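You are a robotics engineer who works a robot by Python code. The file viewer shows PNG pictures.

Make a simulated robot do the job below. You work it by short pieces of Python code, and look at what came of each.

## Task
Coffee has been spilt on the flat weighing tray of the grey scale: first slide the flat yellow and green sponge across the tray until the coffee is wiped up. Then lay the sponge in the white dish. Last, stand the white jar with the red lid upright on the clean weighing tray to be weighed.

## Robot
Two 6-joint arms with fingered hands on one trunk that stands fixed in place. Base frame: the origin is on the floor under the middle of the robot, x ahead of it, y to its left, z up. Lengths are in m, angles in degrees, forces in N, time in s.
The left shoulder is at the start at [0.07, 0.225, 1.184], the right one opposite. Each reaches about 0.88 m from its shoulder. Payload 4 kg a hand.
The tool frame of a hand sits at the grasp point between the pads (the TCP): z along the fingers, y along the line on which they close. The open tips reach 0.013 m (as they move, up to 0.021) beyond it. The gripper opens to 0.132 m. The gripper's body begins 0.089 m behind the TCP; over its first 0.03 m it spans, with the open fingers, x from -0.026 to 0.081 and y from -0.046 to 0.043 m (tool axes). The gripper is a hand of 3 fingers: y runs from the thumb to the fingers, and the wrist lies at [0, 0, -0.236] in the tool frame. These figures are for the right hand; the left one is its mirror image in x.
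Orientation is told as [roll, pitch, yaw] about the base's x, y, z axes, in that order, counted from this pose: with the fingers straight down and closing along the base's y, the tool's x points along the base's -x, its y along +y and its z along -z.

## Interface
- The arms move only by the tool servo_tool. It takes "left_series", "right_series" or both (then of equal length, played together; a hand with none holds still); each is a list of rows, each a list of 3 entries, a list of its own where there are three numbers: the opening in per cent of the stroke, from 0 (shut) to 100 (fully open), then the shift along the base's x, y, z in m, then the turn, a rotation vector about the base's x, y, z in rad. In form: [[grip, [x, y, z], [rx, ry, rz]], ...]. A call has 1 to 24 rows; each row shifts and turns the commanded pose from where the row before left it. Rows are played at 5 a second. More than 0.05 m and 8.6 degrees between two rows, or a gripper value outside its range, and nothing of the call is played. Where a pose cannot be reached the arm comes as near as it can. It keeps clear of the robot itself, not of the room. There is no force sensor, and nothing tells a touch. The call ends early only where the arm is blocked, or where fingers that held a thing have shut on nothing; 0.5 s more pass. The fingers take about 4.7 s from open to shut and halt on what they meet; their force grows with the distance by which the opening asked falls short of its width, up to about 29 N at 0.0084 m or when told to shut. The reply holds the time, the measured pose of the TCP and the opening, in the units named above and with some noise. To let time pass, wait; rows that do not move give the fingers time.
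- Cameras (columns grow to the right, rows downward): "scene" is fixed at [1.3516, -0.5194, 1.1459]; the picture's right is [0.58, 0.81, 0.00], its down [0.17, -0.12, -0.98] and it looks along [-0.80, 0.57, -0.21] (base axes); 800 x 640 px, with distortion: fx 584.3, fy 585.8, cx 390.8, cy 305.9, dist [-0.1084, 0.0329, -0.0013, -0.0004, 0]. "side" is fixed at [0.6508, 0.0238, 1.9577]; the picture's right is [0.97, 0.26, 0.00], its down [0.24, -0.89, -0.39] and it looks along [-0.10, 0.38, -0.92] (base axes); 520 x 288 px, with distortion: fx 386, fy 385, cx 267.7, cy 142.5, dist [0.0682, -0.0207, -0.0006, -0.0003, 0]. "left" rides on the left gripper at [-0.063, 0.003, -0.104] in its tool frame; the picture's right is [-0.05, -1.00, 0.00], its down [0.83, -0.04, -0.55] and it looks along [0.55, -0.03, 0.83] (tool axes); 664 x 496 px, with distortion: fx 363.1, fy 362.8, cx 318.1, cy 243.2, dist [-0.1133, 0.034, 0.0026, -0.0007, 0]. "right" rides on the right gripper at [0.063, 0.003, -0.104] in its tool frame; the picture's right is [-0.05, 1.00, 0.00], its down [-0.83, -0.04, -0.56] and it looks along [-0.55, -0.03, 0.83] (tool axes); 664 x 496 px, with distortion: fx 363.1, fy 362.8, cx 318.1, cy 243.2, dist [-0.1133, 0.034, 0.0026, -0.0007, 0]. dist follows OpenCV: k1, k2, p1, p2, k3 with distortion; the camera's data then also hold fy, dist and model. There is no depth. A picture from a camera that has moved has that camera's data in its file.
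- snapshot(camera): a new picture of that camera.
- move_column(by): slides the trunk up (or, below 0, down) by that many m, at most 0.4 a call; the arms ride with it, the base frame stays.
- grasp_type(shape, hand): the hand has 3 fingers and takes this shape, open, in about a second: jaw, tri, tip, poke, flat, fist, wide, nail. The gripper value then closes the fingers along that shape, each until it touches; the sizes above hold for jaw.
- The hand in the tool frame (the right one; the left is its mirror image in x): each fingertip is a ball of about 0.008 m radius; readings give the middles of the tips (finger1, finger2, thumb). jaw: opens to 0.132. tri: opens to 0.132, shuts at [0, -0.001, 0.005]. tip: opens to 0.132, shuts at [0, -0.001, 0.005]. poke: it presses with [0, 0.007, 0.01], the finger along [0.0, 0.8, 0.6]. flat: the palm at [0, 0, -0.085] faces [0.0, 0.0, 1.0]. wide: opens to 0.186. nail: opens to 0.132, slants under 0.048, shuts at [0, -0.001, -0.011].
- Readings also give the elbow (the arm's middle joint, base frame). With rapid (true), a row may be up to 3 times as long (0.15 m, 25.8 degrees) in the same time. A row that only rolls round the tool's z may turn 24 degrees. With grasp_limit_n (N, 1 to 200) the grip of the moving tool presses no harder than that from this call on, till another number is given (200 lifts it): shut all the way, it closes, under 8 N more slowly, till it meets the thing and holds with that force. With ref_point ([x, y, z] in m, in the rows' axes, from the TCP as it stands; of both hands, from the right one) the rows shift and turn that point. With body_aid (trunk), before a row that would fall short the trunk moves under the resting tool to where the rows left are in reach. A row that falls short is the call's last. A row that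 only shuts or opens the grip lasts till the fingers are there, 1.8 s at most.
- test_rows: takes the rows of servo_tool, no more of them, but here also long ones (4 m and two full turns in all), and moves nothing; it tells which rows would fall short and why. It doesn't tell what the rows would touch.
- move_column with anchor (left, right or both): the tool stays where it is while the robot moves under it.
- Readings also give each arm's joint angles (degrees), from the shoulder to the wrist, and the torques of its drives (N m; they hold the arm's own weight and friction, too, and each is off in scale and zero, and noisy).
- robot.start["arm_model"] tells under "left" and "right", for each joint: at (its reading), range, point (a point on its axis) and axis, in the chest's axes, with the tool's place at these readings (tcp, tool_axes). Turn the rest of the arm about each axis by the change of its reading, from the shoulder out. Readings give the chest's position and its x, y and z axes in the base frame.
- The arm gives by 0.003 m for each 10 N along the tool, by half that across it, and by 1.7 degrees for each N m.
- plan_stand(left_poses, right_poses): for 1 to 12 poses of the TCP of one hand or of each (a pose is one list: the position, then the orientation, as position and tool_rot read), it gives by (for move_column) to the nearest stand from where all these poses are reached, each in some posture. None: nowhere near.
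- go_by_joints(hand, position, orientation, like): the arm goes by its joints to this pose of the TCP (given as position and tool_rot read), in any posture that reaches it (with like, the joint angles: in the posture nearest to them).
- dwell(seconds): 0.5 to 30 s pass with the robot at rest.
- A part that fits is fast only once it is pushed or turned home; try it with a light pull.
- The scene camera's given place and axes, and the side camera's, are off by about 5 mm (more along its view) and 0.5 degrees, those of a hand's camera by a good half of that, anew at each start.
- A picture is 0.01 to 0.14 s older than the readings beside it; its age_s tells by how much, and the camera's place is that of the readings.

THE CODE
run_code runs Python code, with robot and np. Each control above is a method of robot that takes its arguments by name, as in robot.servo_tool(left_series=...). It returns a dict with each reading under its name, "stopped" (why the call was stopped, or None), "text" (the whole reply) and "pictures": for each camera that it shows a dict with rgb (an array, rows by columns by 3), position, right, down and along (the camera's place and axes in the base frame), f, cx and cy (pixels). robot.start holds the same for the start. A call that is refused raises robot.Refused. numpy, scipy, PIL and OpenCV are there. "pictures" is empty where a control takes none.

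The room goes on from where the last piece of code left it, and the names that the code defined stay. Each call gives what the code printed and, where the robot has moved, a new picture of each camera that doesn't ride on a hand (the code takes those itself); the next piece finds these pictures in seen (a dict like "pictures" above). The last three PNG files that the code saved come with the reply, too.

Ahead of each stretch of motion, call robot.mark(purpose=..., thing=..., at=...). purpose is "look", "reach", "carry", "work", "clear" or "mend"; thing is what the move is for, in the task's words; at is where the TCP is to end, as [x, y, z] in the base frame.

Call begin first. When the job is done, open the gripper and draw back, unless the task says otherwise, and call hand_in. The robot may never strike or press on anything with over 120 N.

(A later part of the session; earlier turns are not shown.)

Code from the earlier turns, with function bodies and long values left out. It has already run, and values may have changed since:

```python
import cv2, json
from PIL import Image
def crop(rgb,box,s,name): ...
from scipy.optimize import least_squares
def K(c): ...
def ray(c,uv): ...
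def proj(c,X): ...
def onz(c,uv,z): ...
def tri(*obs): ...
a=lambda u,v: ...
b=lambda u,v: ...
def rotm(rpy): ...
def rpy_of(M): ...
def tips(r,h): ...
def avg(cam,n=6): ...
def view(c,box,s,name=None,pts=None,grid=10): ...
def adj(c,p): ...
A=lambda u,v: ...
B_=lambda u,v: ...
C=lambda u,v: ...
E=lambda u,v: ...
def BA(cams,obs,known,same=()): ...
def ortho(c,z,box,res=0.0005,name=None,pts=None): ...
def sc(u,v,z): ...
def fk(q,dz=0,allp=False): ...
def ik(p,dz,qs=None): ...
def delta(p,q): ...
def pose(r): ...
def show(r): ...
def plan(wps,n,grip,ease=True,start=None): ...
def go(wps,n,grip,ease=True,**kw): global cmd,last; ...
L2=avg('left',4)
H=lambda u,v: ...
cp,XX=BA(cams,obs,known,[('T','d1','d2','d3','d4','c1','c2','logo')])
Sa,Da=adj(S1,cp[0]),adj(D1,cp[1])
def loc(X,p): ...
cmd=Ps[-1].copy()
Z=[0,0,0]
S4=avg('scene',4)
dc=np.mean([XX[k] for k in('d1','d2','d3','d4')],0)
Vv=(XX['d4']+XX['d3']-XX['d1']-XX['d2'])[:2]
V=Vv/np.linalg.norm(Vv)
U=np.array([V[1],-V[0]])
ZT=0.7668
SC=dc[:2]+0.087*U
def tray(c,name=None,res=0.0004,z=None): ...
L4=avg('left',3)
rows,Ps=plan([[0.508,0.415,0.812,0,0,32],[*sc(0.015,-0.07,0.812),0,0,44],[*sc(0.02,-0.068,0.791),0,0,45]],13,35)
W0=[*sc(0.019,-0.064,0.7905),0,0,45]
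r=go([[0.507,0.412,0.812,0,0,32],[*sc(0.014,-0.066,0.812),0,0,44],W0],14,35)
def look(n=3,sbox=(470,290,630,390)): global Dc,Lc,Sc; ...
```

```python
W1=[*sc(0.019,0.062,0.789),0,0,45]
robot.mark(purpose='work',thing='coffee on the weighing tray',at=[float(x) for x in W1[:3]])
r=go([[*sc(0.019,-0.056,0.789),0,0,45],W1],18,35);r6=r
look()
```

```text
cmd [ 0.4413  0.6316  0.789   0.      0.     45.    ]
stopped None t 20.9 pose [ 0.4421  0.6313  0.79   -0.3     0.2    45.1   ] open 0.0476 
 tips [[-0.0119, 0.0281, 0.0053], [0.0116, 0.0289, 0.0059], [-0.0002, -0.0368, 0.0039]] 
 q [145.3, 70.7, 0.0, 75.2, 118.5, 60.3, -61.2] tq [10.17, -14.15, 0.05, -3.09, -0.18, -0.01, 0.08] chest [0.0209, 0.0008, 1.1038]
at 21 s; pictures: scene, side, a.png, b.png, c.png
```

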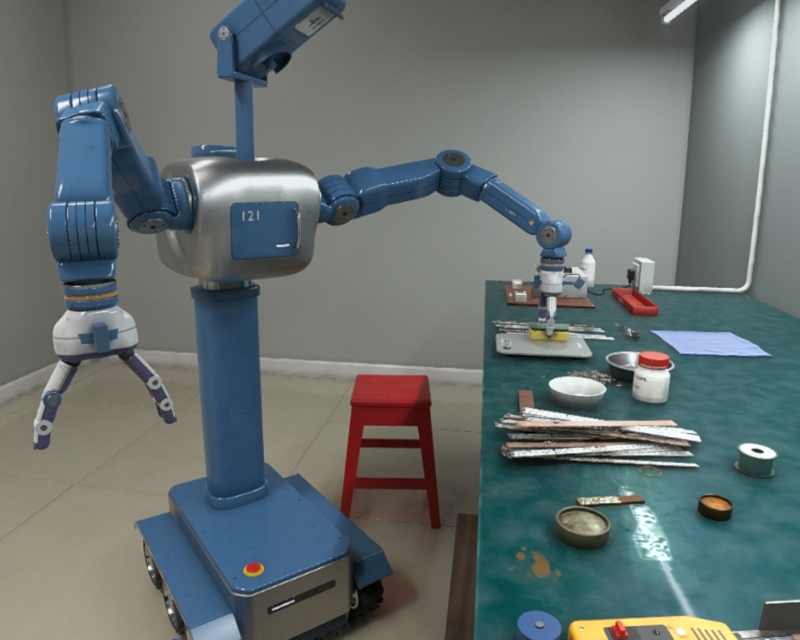

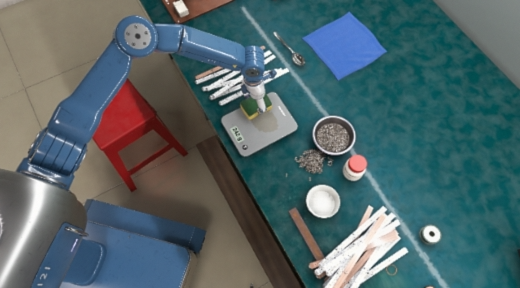

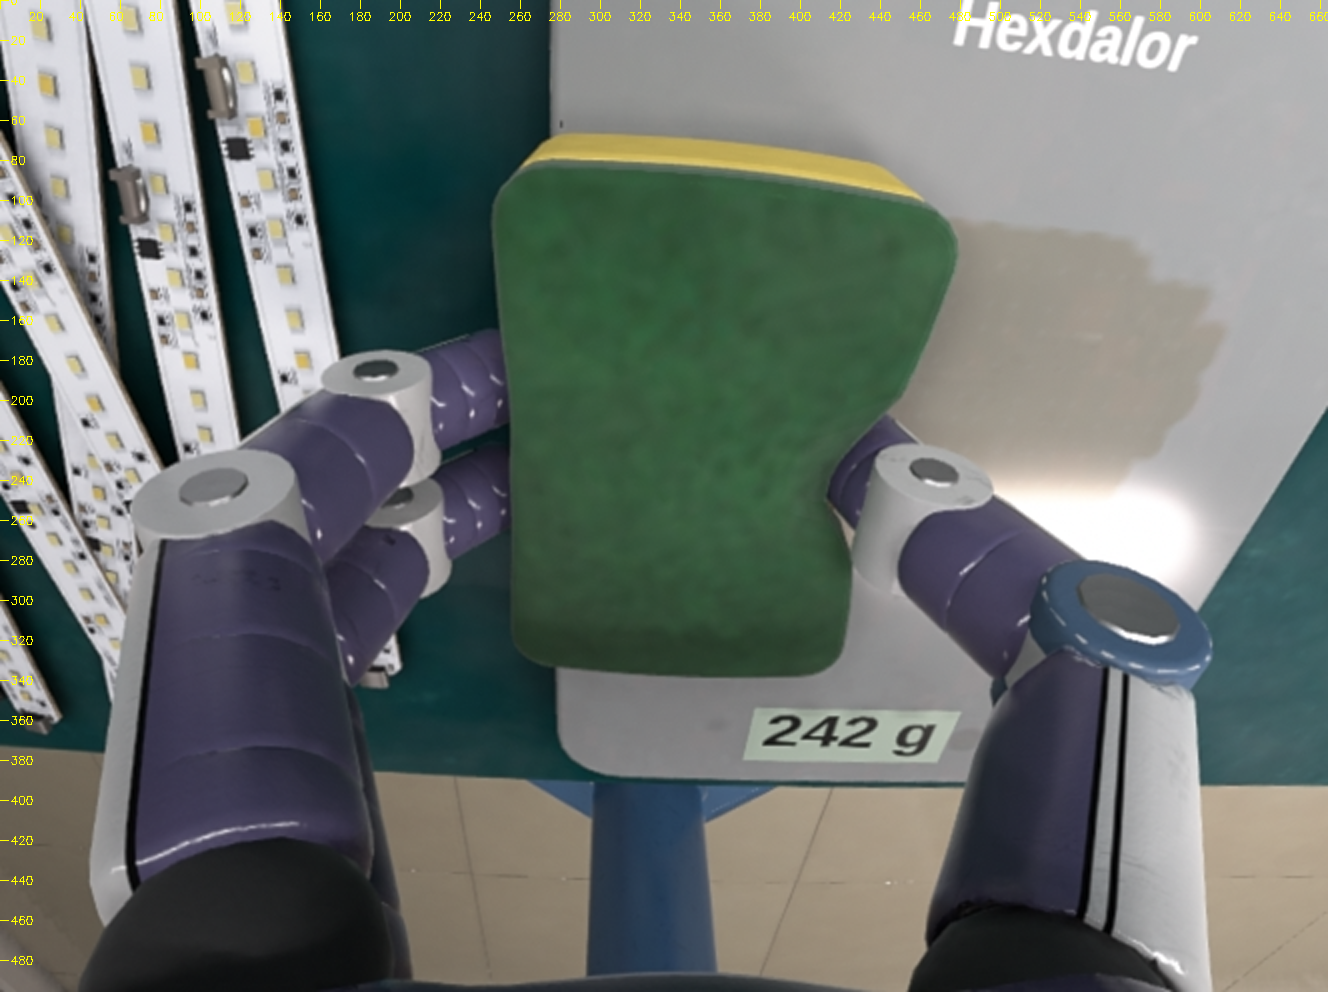

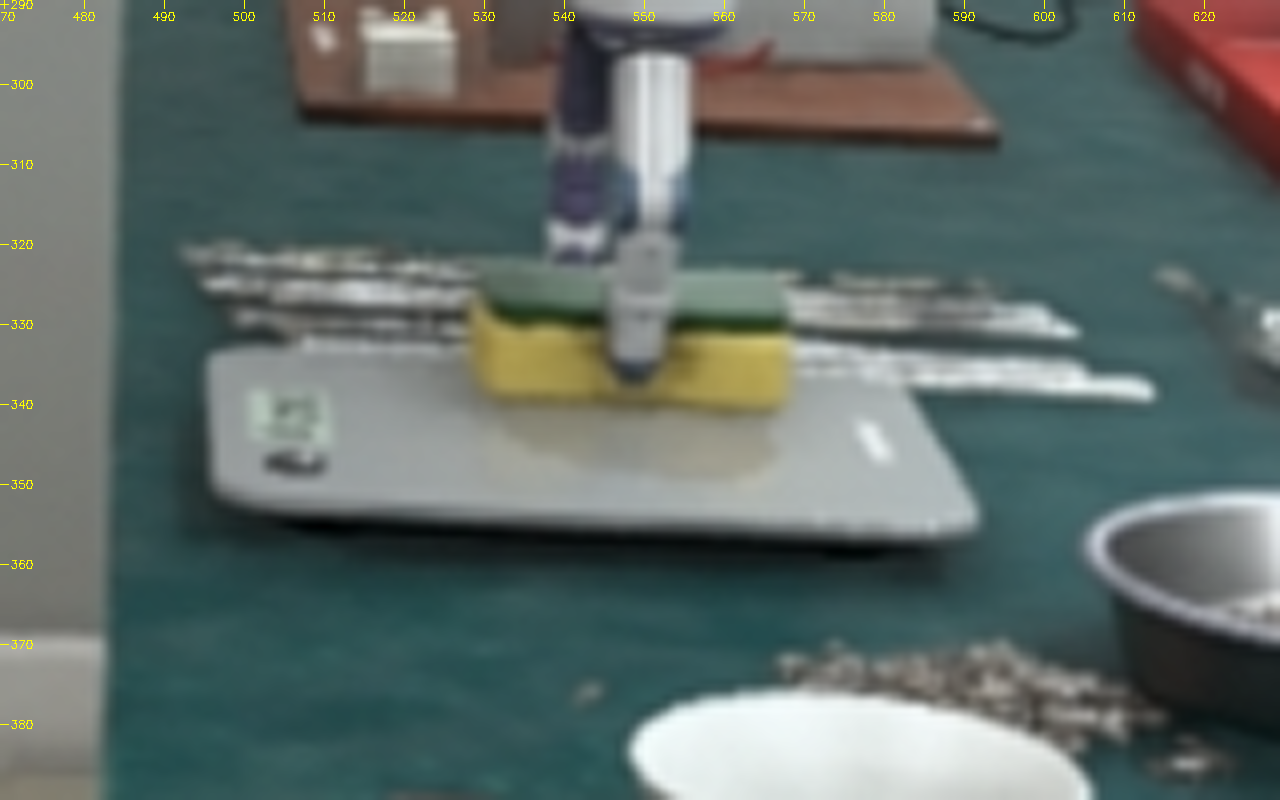

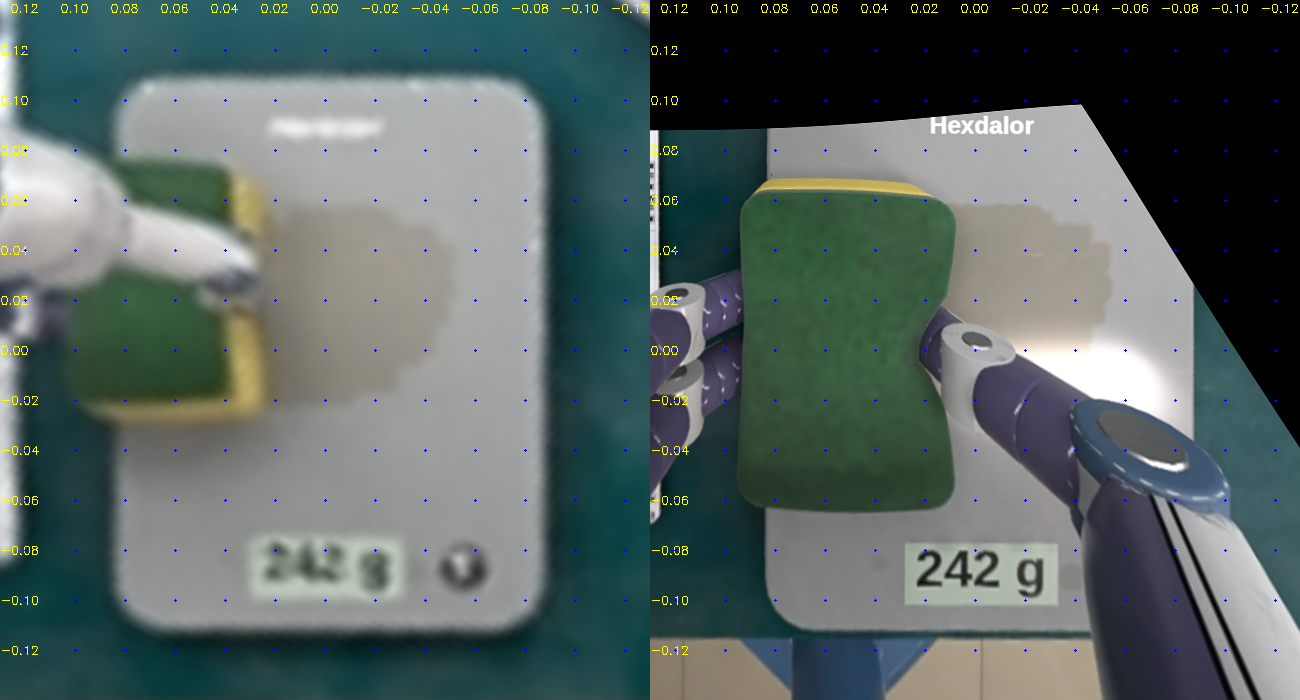

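```python
W2=[*sc(0.019,-0.066,0.7875),0,0,45]
robot.mark(purpose='work',thing='coffee on the weighing tray',at=[float(x) for x in W2[:3]])
r=go([[*sc(0.019,0.055,0.7875),0,0,45],W2],16,35);r7=r
look()
```

```text
cmd [ 0.532   0.5414  0.7875  0.      0.     45.    ]
stopped None t 24.6 pose [ 0.5322  0.5399  0.7887 -0.1     0.     45.2   ] open 0.0465 
 tips [[-0.0117, 0.0286, 0.0058], [0.0121, 0.0308, 0.0055], [-0.0001, -0.0351, 0.005]] 
 q [128.0, 45.8, 0.0, 73.7, 145.5, 49.5, -60.2] tq [18.22, -8.12, -0.02, -3.6, 0.16, -0.4, 0.02] chest [0.0208, 0.0008, 1.1038]
at 25 s; pictures: scene, side, a.png, b.png, c.png
```

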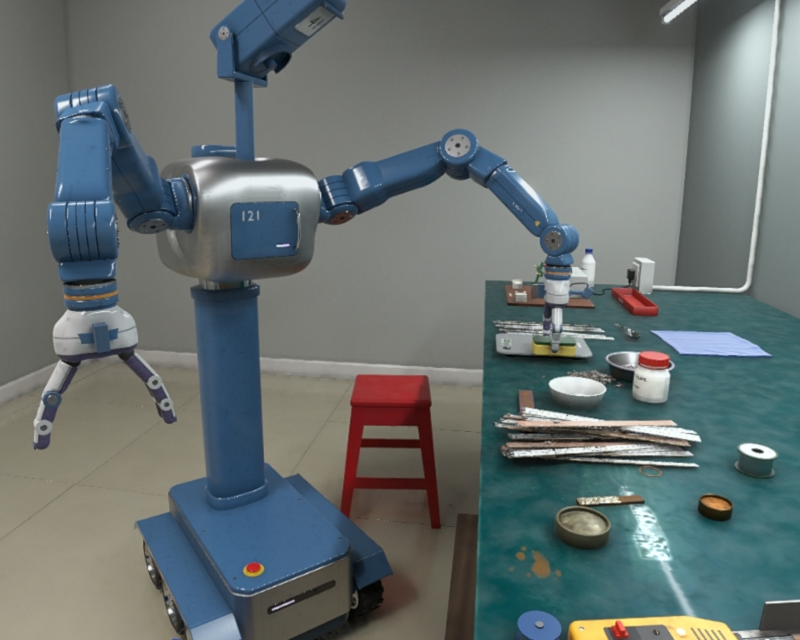

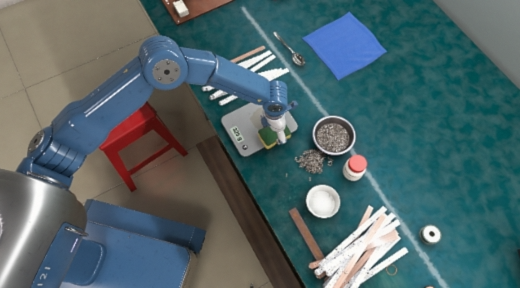

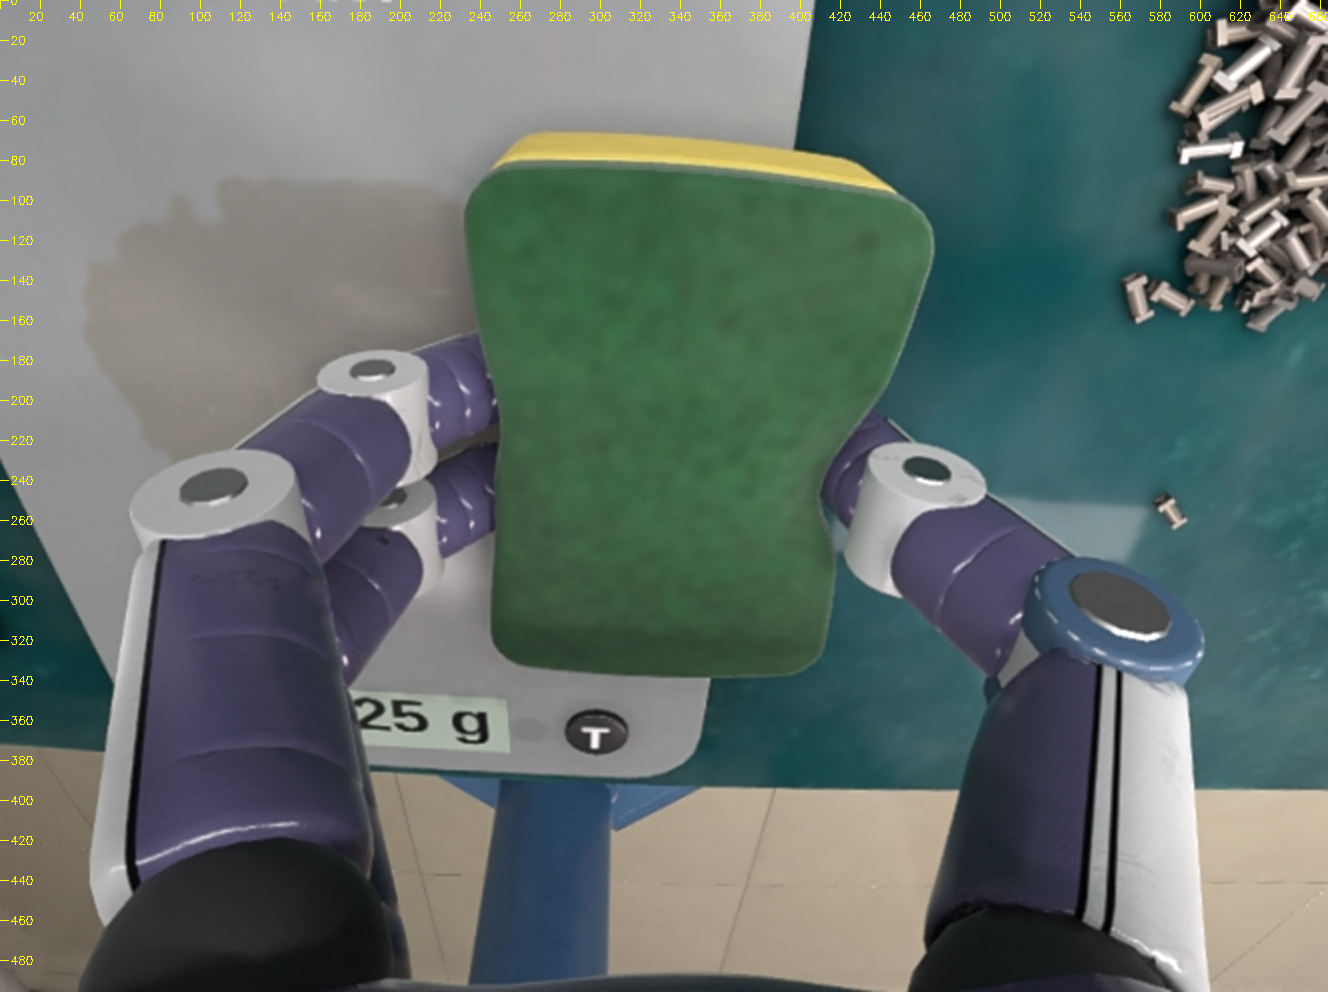

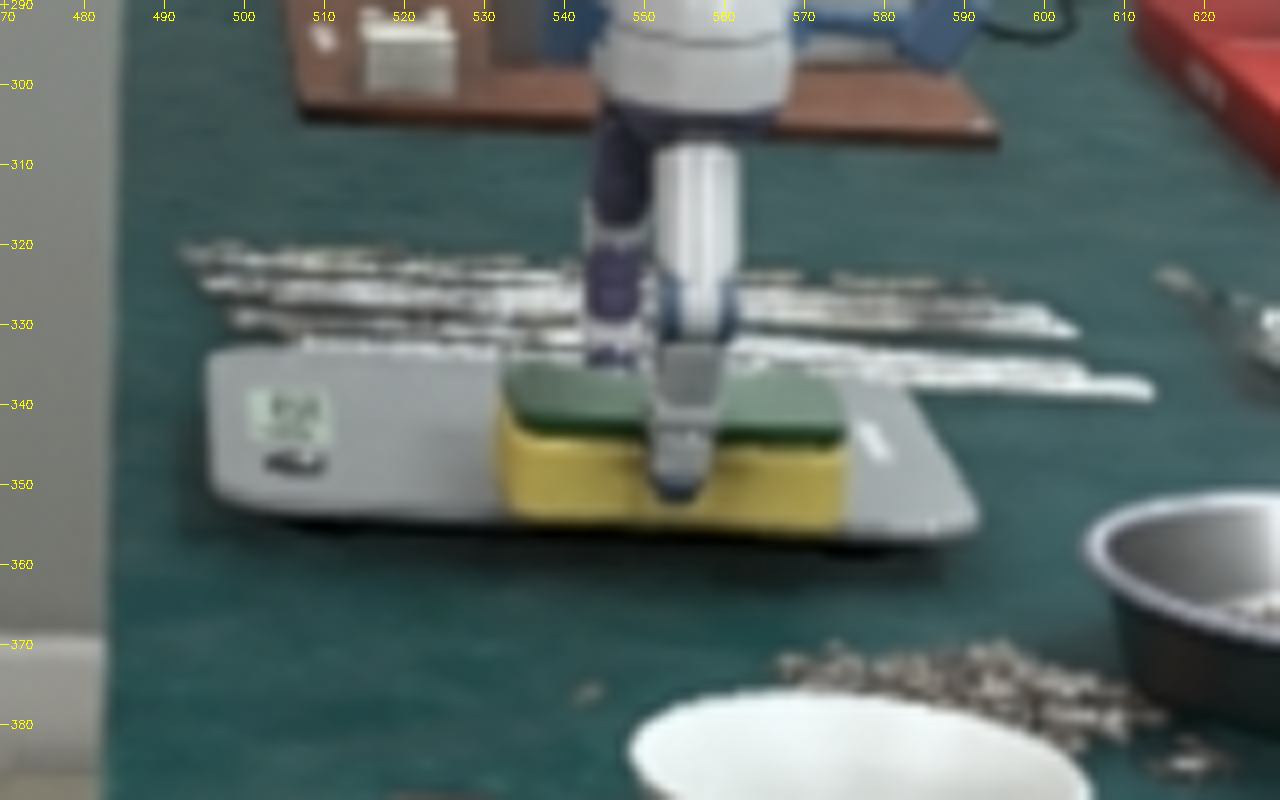

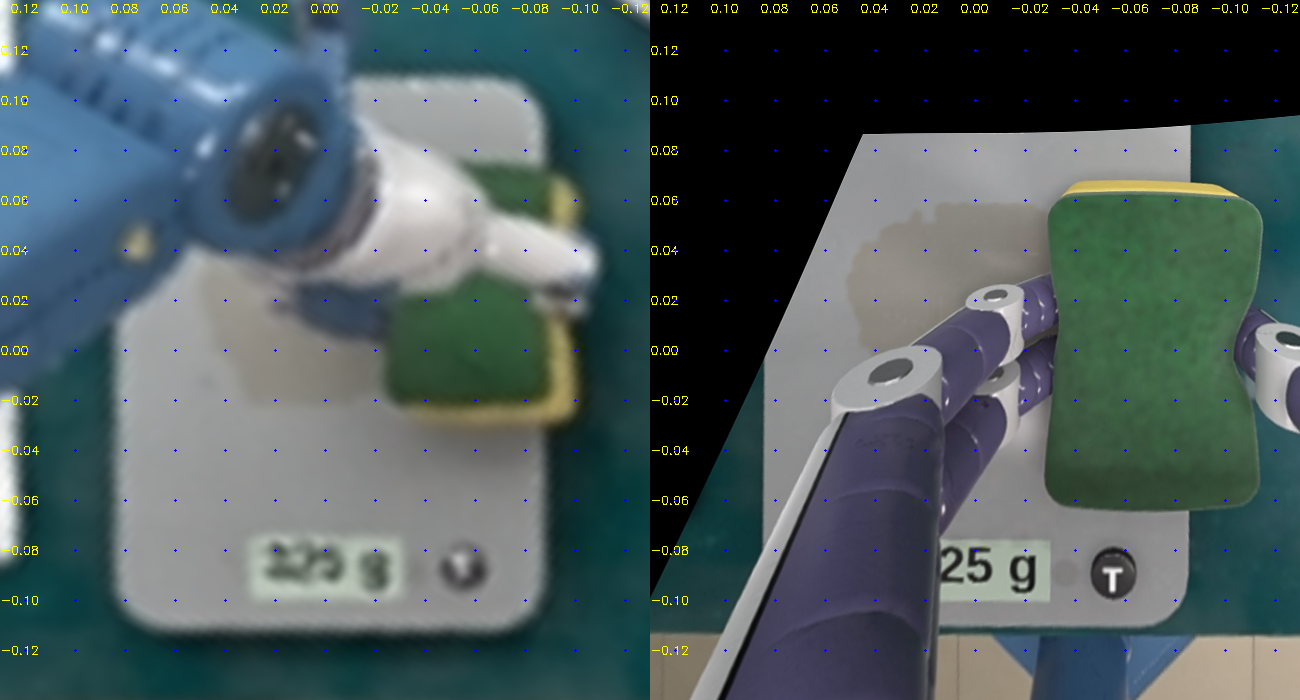

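```python
def film(c,pts_=((0.0,0.02),(-0.01,0.01),(0.04,0.02),(0.04,0.0),(0.02,0.035)),ref=((-0.045,0.04),(0.075,0.02),(0.02,0.065))):
    im=tray(c).astype(float);f=lambda u,v:im[int((0.14-u)/.0004)-8:int((0.14-u)/.0004)+8,int((0.13-v)/.0004)-8:int((0.13-v)/.0004)+8].mean((0,1))
    print([round(float(f(*p)[2]/f(*p)[0]),3) for p in pts_],'ref',[round(float(f(*p)[2]/f(*p)[0]),3) for p in ref])
film(Lc);film(Dc)
def there_back(z,u1=0.019,u2=0.019,n=12):
    global cmd
    Wa=[*sc(u1,0.066,z),0,0,45];Wb=[*sc(u2,-0.068,z),0,0,45]
    robot.mark(purpose='work',thing='coffee on the weighing tray',at=[float(x) for x in Wb[:3]])
    r1,P1=plan([Wa],n,35);r2,P2=plan([Wb],n,35,start=P1[-1])
    r=robot.servo_tool(left_series=r1+r2);cmd=P2[-1].copy();show(r);return r
r8=there_back(0.7865)
look();film(Lc);film(Dc)
```

```text
[1.081, 1.257, 0.97, 0.968, 0.92] ref [1.341, 1.014, 1.009]
[0.951, 0.911, 1.574, 1.095, 0.931] ref [1.007, 1.15, 1.061]
stopped None t 29.8 pose [ 0.5319  0.5402  0.7892 -0.1     0.1    45.2   ] open 0.0461 
 tips [[-0.0117, 0.0286, 0.0058], [0.0115, 0.0305, 0.0062], [0.0003, -0.0363, 0.0053]] 
 q [127.7, 45.5, 0.0, 73.6, 145.8, 49.3, -60.2] tq [16.86, -8.47, -0.38, -3.92, 0.18, -0.43, 0.02] chest [0.0206, 0.0008, 1.1038]
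[1.057, 1.098, 0.992, 0.995, 0.947] ref [1.348, 1.014, 1.009]
[0.98, 0.942, 1.593, 1.196, 0.953] ref [1.007, 1.156, 1.094]
at 30 s; pictures: scene, side, a.png, b.png, c.png
```

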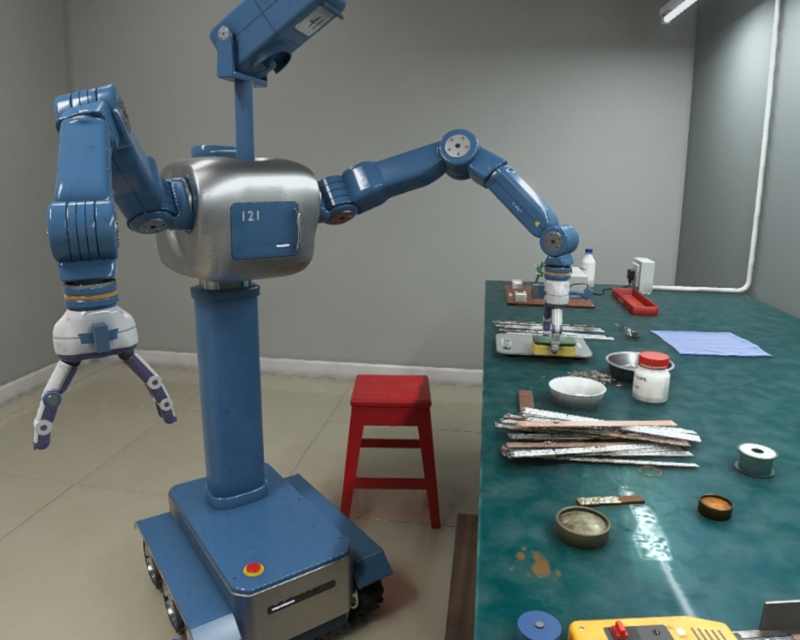

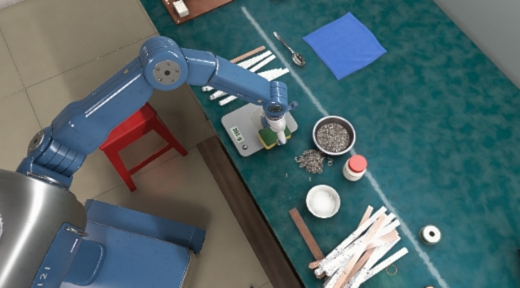

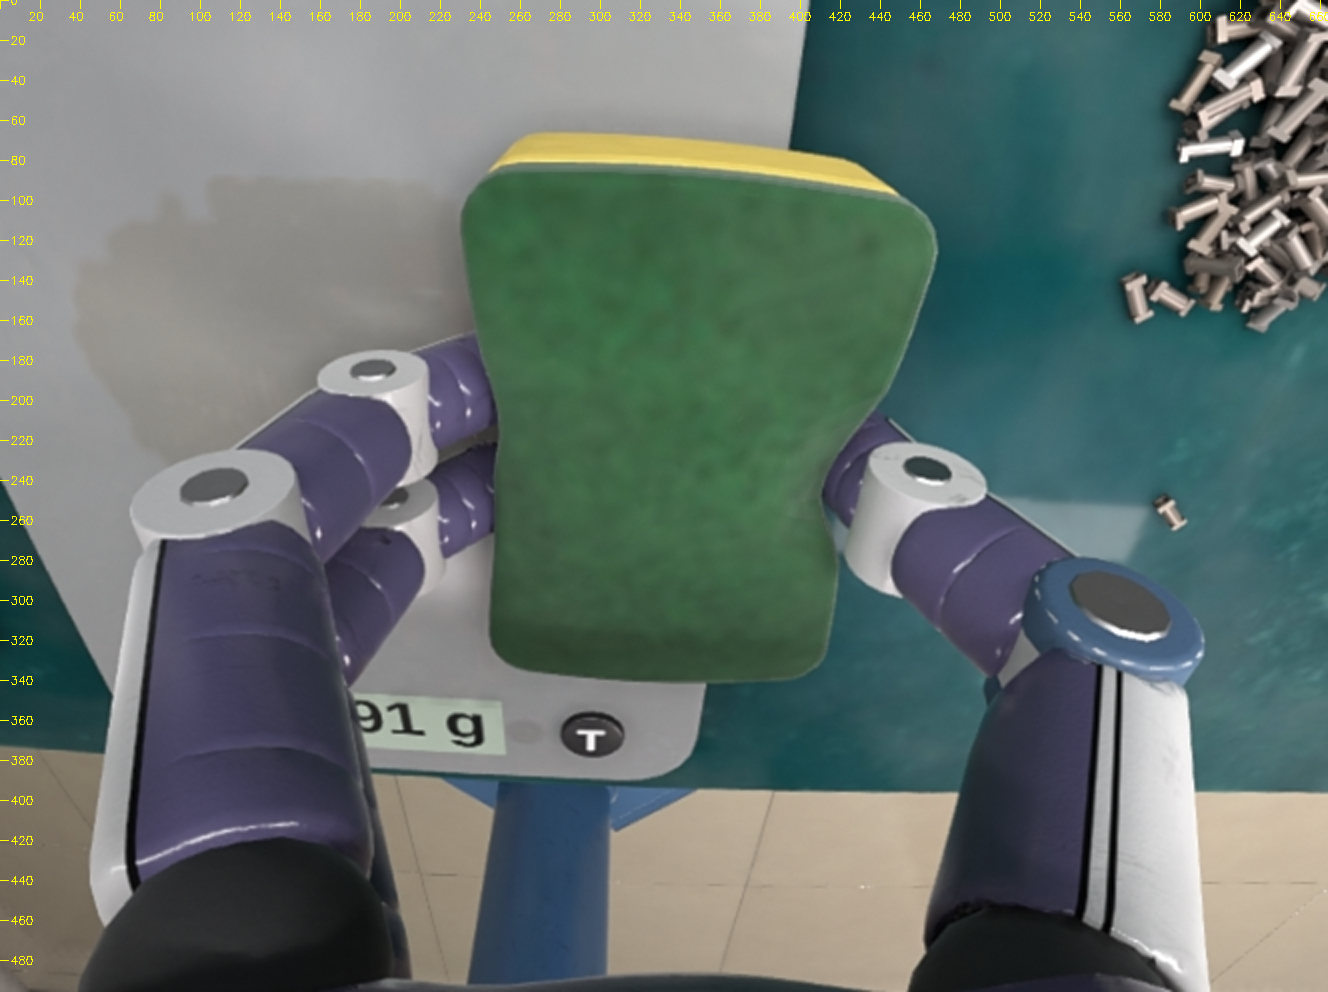

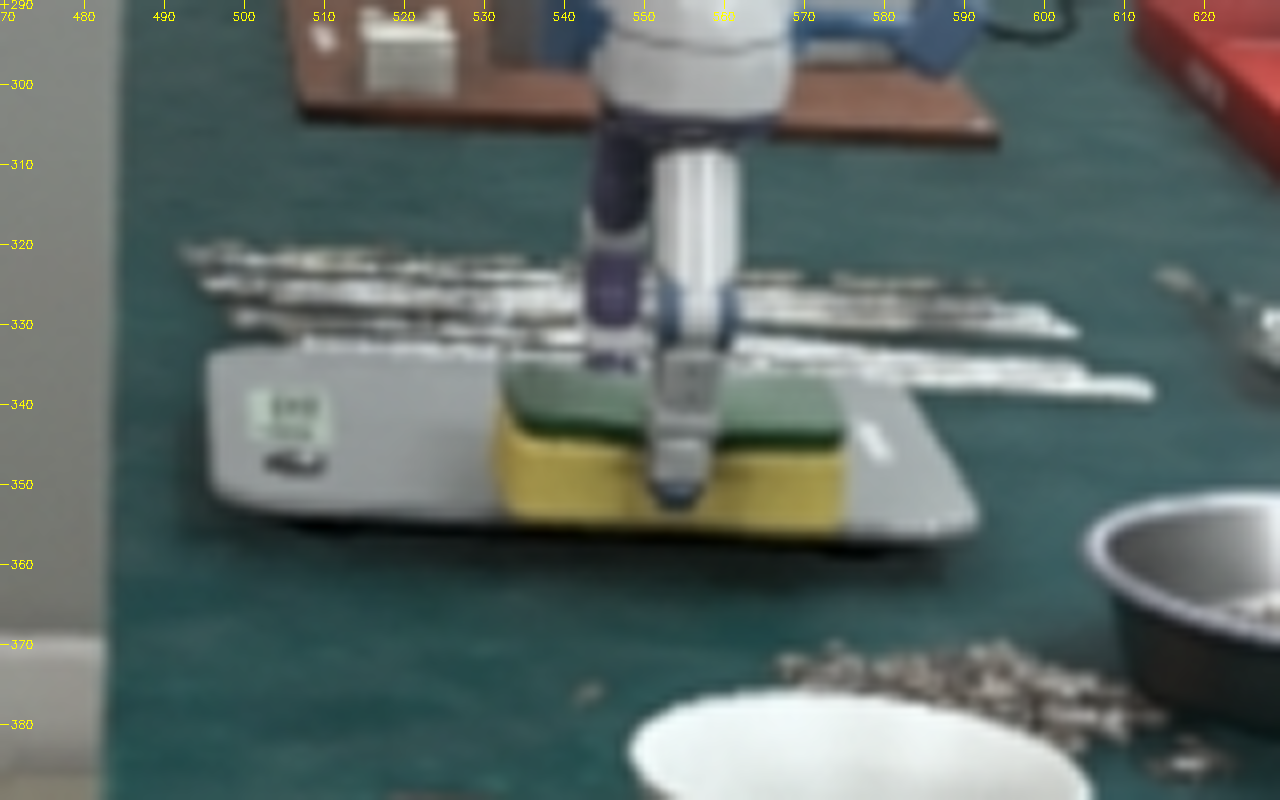

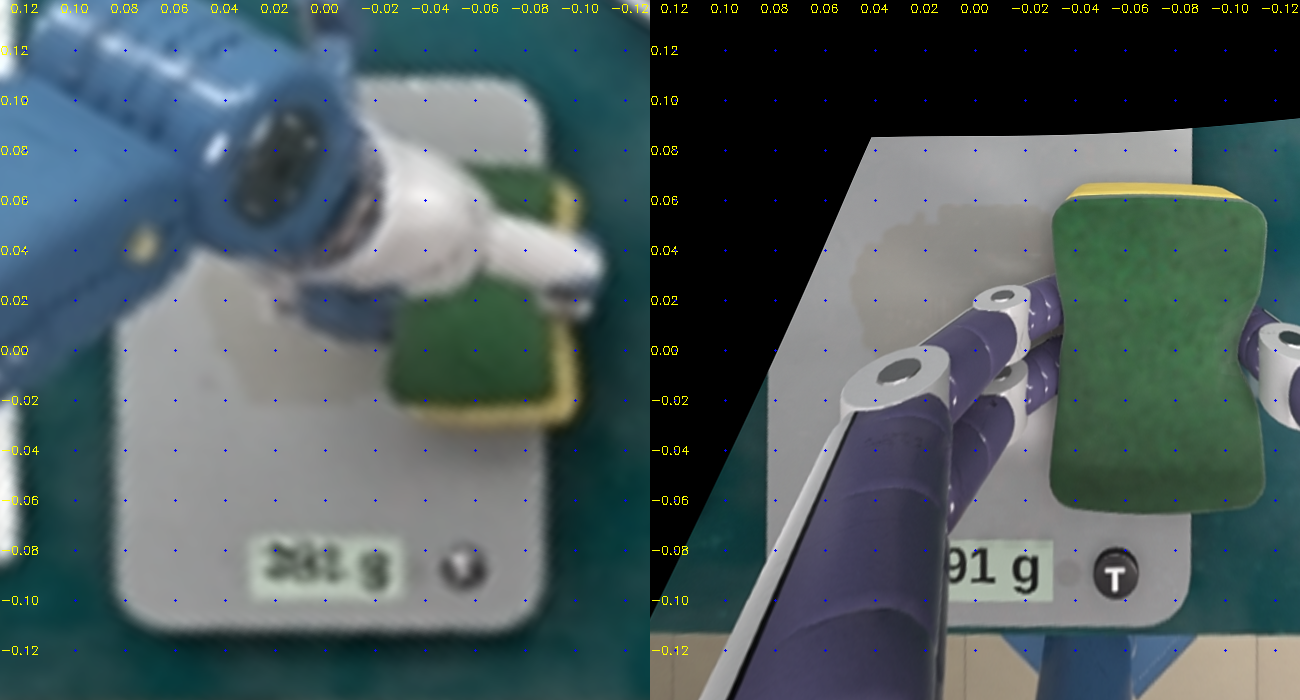

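```python
def enh(c):
    im=cv2.GaussianBlur(tray(c).astype(np.float32),(0,0),2);q=im[...,2]/(im[...,0]+1e-3)
    g=np.clip((q-0.90)/0.14,0,1)*255
    return np.repeat(g[...,None],3,2).astype(np.uint8)
E8=np.hstack([enh(Dc),enh(Lc)])
def loop(z,n=24,v=0.073):
    wps=[[*sc(0.025,-0.045,z),0,0,45],[*sc(0.025,0.045,z),0,0,45],[*sc(0.019,v,z),0,0,45]]
    wps2=[[*sc(0.014,0.045,z),0,0,45],[*sc(0.014,-0.045,z),0,0,45],[*sc(0.019,-v,z),0,0,45]]
    global cmd
    robot.mark(purpose='work',thing='coffee on the weighing tray',at=[float(x) for x in wps2[-1][:3]])
    r1,P1=plan(wps,n//2,35);r2,P2=plan(wps2,n//2,35,start=P1[-1])
    r=robot.servo_tool(left_series=r1+r2);cmd=P2[-1].copy();show(r);return r
r9=loop(0.7865)
look();film(Lc);film(Dc)
E9=np.hstack([enh(Dc),enh(Lc)]);Image.fromarray(np.vstack([E8,E9])).save('b.png')
```

```text
stopped None t 35.0 pose [ 0.5351  0.5338  0.7887  0.      0.1    45.2   ] open 0.0461 
 tips [[-0.0117, 0.0286, 0.0058], [0.0115, 0.0305, 0.0062], [-0.0001, -0.0352, 0.0052]] 
 q [127.2, 44.6, 0.0, 73.5, 146.8, 49.1, -60.2] tq [17.99, -7.61, 0.19, -3.61, 0.19, -0.6, -0.05] chest [0.0207, 0.0007, 1.1038]
[1.022, 1.009, 1.014, 1.017, 0.969] ref [1.341, 1.015, 1.007]
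[0.999, 0.97, 1.726, 1.468, 0.979] ref [1.006, 1.187, 1.416]
at 35 s; pictures: scene, side, a.png, c.png, b.png
```

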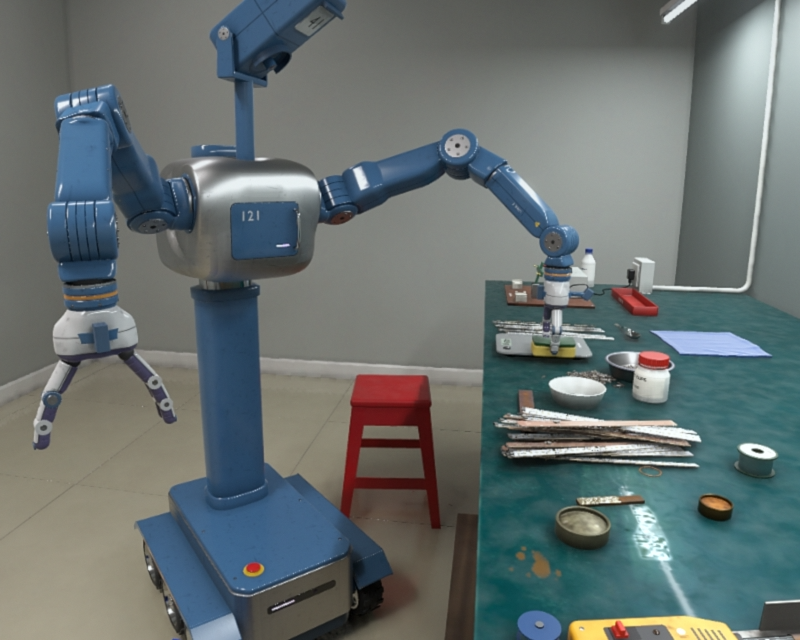

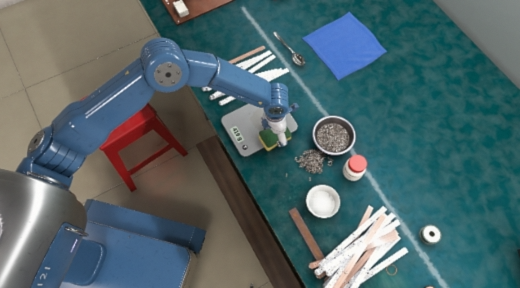

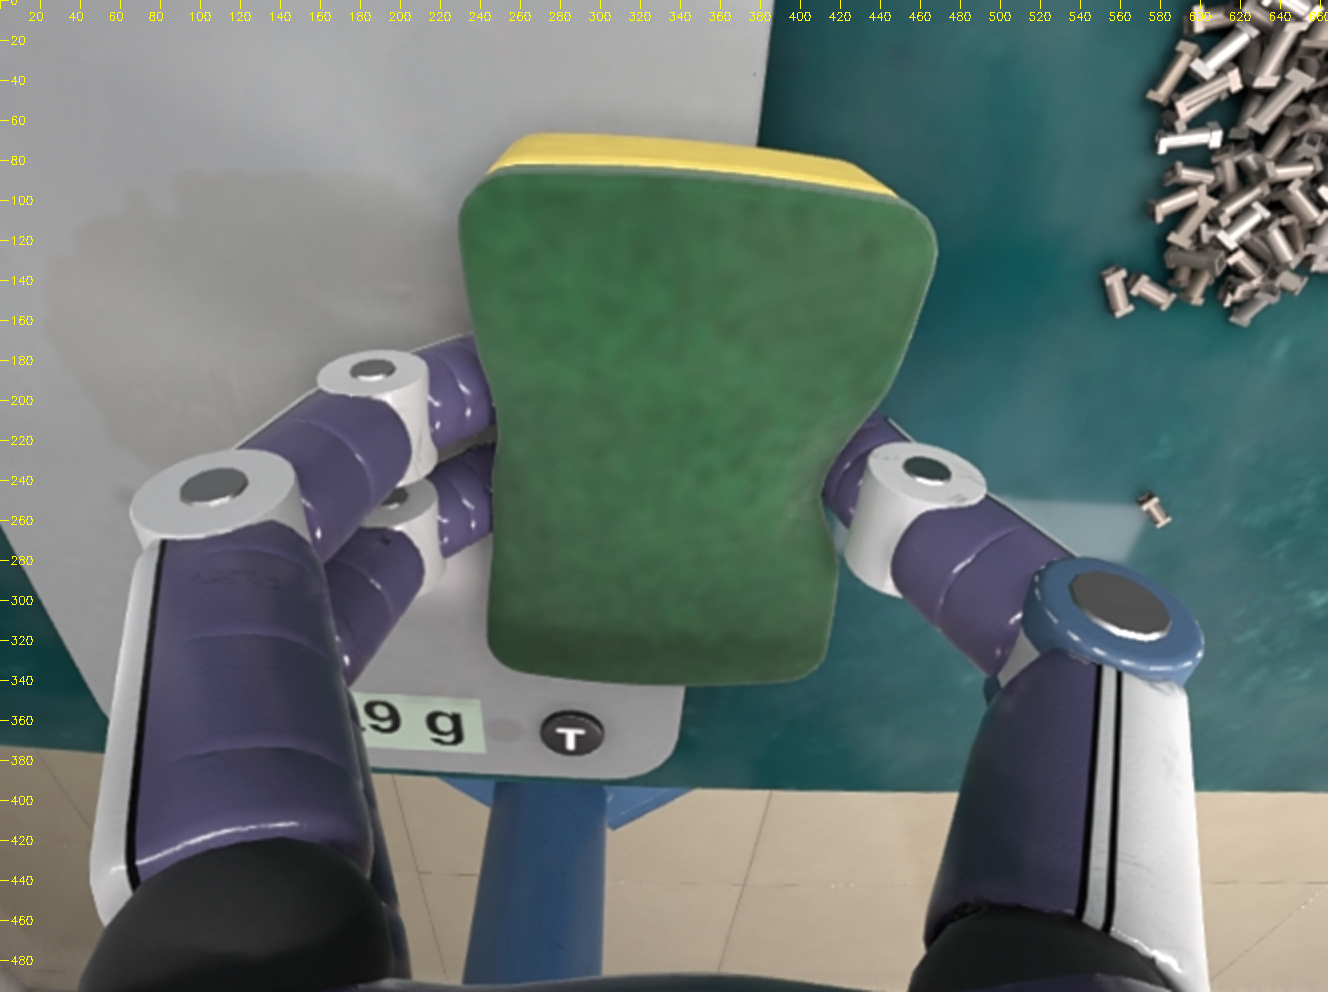

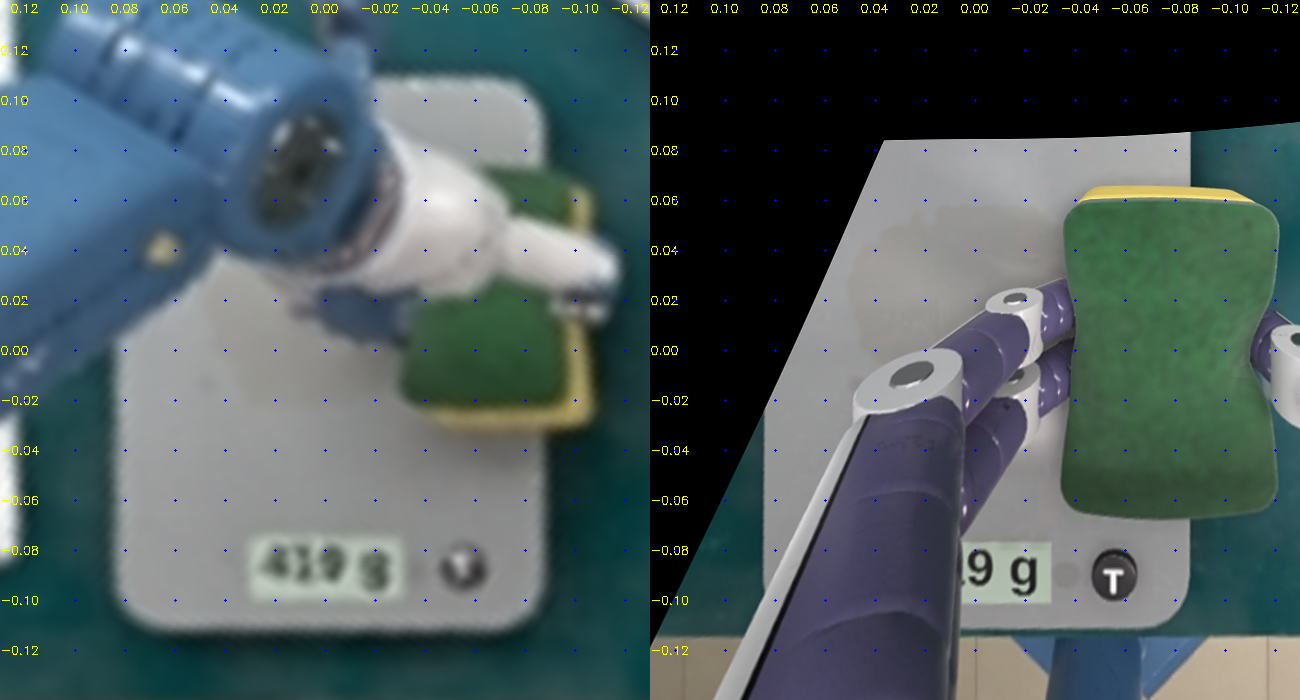

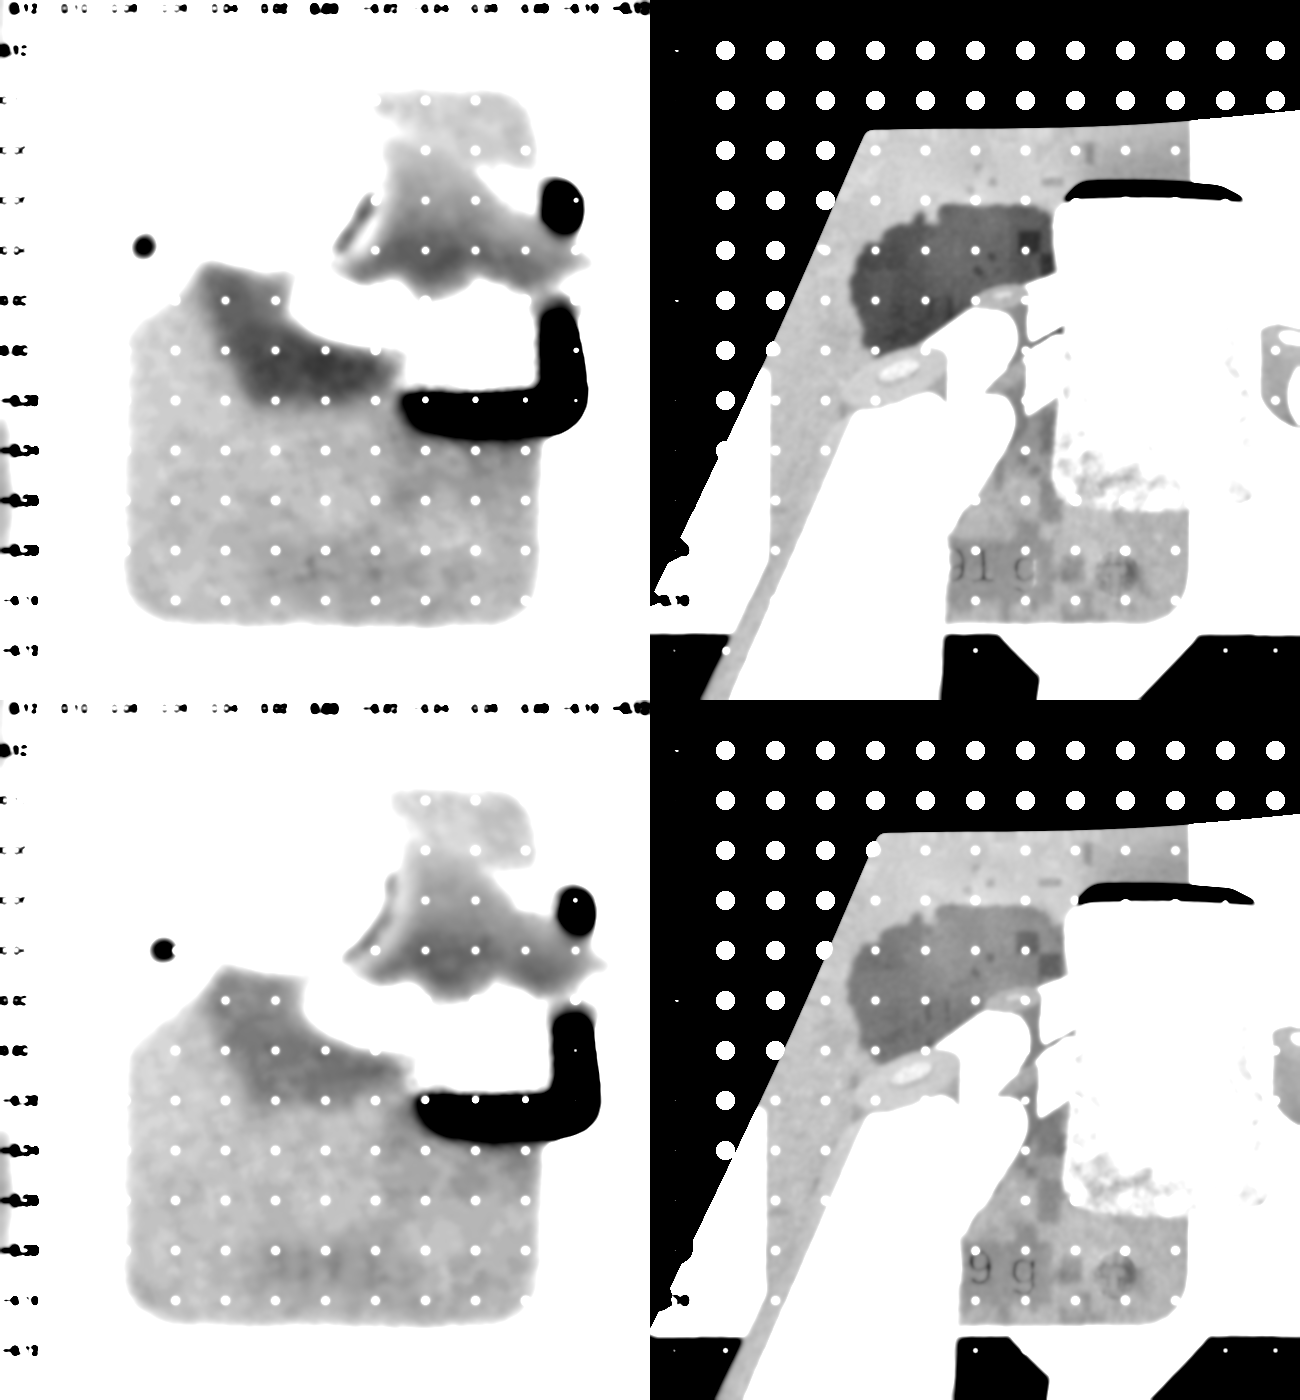

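```python
def contrast(c):
    im=tray(c).astype(float);f=lambda u,v:im[int((0.14-u)/.0004)-12:int((0.14-u)/.0004)+12,int((0.13-v)/.0004)-12:int((0.13-v)/.0004)+12].mean((0,1))
    q=lambda p:round(float(f(*p)[2]/f(*p)[0]),4)
    return [q(p) for p in((0.03,0.03),(0.03,0.01),(0.05,-0.01),(0.01,0.03))],[q(p) for p in((0.07,0.03),(0.07,0.01))]
print(contrast(Lc))
r=robot.dwell(seconds=2);print(r['t'])
Lc=adj(avg('left',4),cp[2]);print(contrast(Lc))
```

```text
([0.9685, 0.9797, 0.9838, 0.9634], [1.0144, 1.0143])
37.0
([0.9787, 0.9851, 0.992, 0.9709], [1.0143, 1.0142])
at 37 s; pictures: scene, side
```

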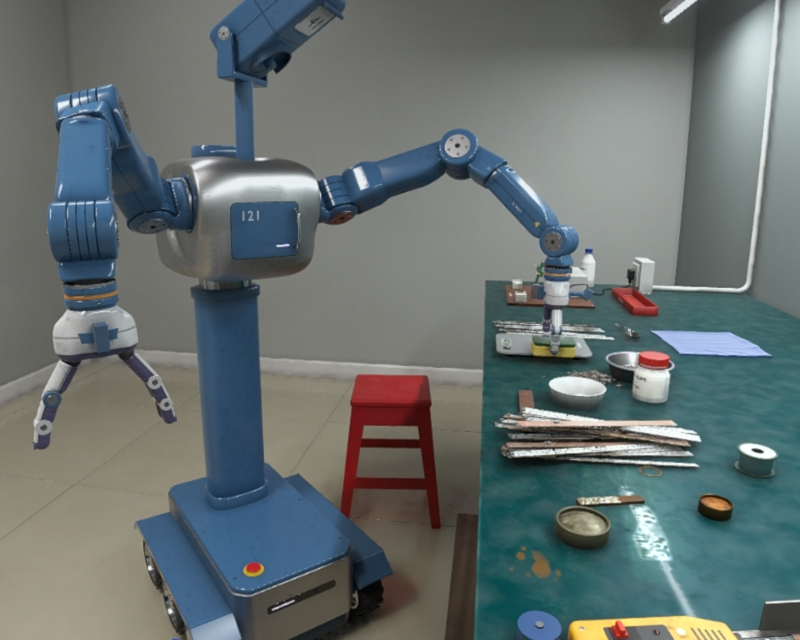

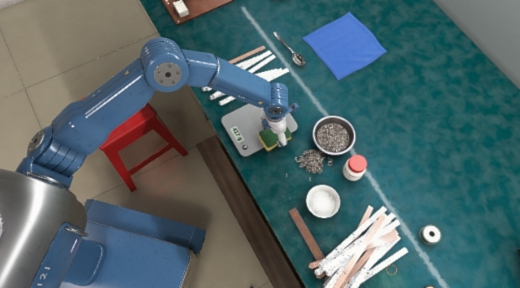

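```python
def circ(x,y,z,r,n=48):
    t=np.linspace(0,2*np.pi,n,endpoint=False);return np.stack([x+r*np.cos(t),y+r*np.sin(t),np.full(n,z)],1)
def fitcirc(ob,x0,fix={}):
    def f(x):
        x=x.copy();res=[]
        for c,uvs in ob:
            Q=proj(c,circ(*x,n=720))
            for uv in uvs:
                d=Q-uv;i=np.argmin((d**2).sum(1));t=Q[(i+1)%720]-Q[i-1];t/=np.linalg.norm(t);res.append(d[i,0]*t[1]-d[i,1]*t[0])
        return np.r_[res,[(x[k]-v)*1e4 for k,v in fix.items()]]
    s=least_squares(f,x0,x_scale=.01);return s.x,np.abs(s.fun).max()
print('dish rim',fitcirc([(Sa,[B_(*p) for p in((79,395),(130,343),(260,325),(420,342),(540,383),(599,440),(545,492),(430,508),(280,494),(150,457))]),(Da,[C(*p) for p in((727,925),(770,828),(860,796),(960,835),(1003,935),(962,1032),(872,1066),(770,1026))])],[.738,.357,.78,.053]))
print('dish foot',fitcirc([(Sa,[B_(*p) for p in((160,556),(240,598),(330,615),(420,620),(490,603))])],[.738,.357,.749,.04],{0:.738,1:.357,2:.749}))
print('dish floor',fitcirc([(Da,[C(*p) for p in((768,935),(800,865),(860,843),(925,875),(956,940))])],[.738,.357,.753,.04],{2:.753}))
print('bowl',fitcirc([(Sa,[B_(*p) for p in((589,163),(650,117),(780,101),(1170,180),(1213,230),(1170,275),(800,270),(660,224))]),(Da,[C(*p) for p in((782,400),(830,290),(945,243),(1070,288),(1126,405),(1080,515),(960,563),(835,517))])],[.728,.587,.782,.071]))
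print('lid',fitcirc([(Sa,[B_(*p) for p in((893,126),(930,103),(1000,98),(1100,112),(1166,157),(1130,179),(1060,182),(950,163))]),(Da,[C(*p) for p in((1076,622),(1098,573),(1145,557),(1195,577),(1216,625),(1195,672),(1148,689),(1098,671))])],[.8126,.4885,.834,.027]))
print('jar foot',fitcirc([(Sa,[B_(*p) for p in((850,525),(920,555),(1000,568),(1080,568),(1135,550))]),(Da,[C(*p) for p in((1024,695),(1045,745),(1105,769),(1160,750))])],[.8126,.4885,.75,.033]))
def draw(c,box,s,curves,name=None):
    im=view(c,box,s)
    for X in curves:
        for u,v in proj(c,X): cv2.circle(im,(int((u-box[0]+.5)*s),int((v-box[1]+.5)*s)),1,(255,0,255),-1)
    if name: Image.fromarray(im).save(name)
    return im
cv_=[circ(.8126,.4885,z,r_) for z,r_ in((.834,.027),(.82,.027),(.80,.033),(.752,.033))]+[circ(.738,.357,.78,.053),circ(.738,.357,.749,.04)]
draw(Sa,(540,340,690,420),9,cv_,'a.png');draw(Da,(295,135,385,225),10,cv_,'b.png');
```

```text
dish rim (array([0.7372, 0.3578, 0.7805, 0.0533]), np.float64(0.5285524651865863))
dish foot (array([0.738 , 0.357 , 0.749 , 0.0352]), np.float64(0.649333464609231))
dish floor (array([0.7387, 0.3628, 0.753 , 0.037 ]), np.float64(0.23186245722841))
bowl (array([0.7267, 0.5871, 0.7827, 0.0715]), np.float64(0.6595640929070463))
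lid (array([0.8125, 0.4887, 0.834 , 0.0275]), np.float64(0.5650982545135413))
jar foot (array([0.8126, 0.4866, 0.7505, 0.0314]), np.float64(0.1759785701014651))
at 37 s; pictures: a.png, b.png
```

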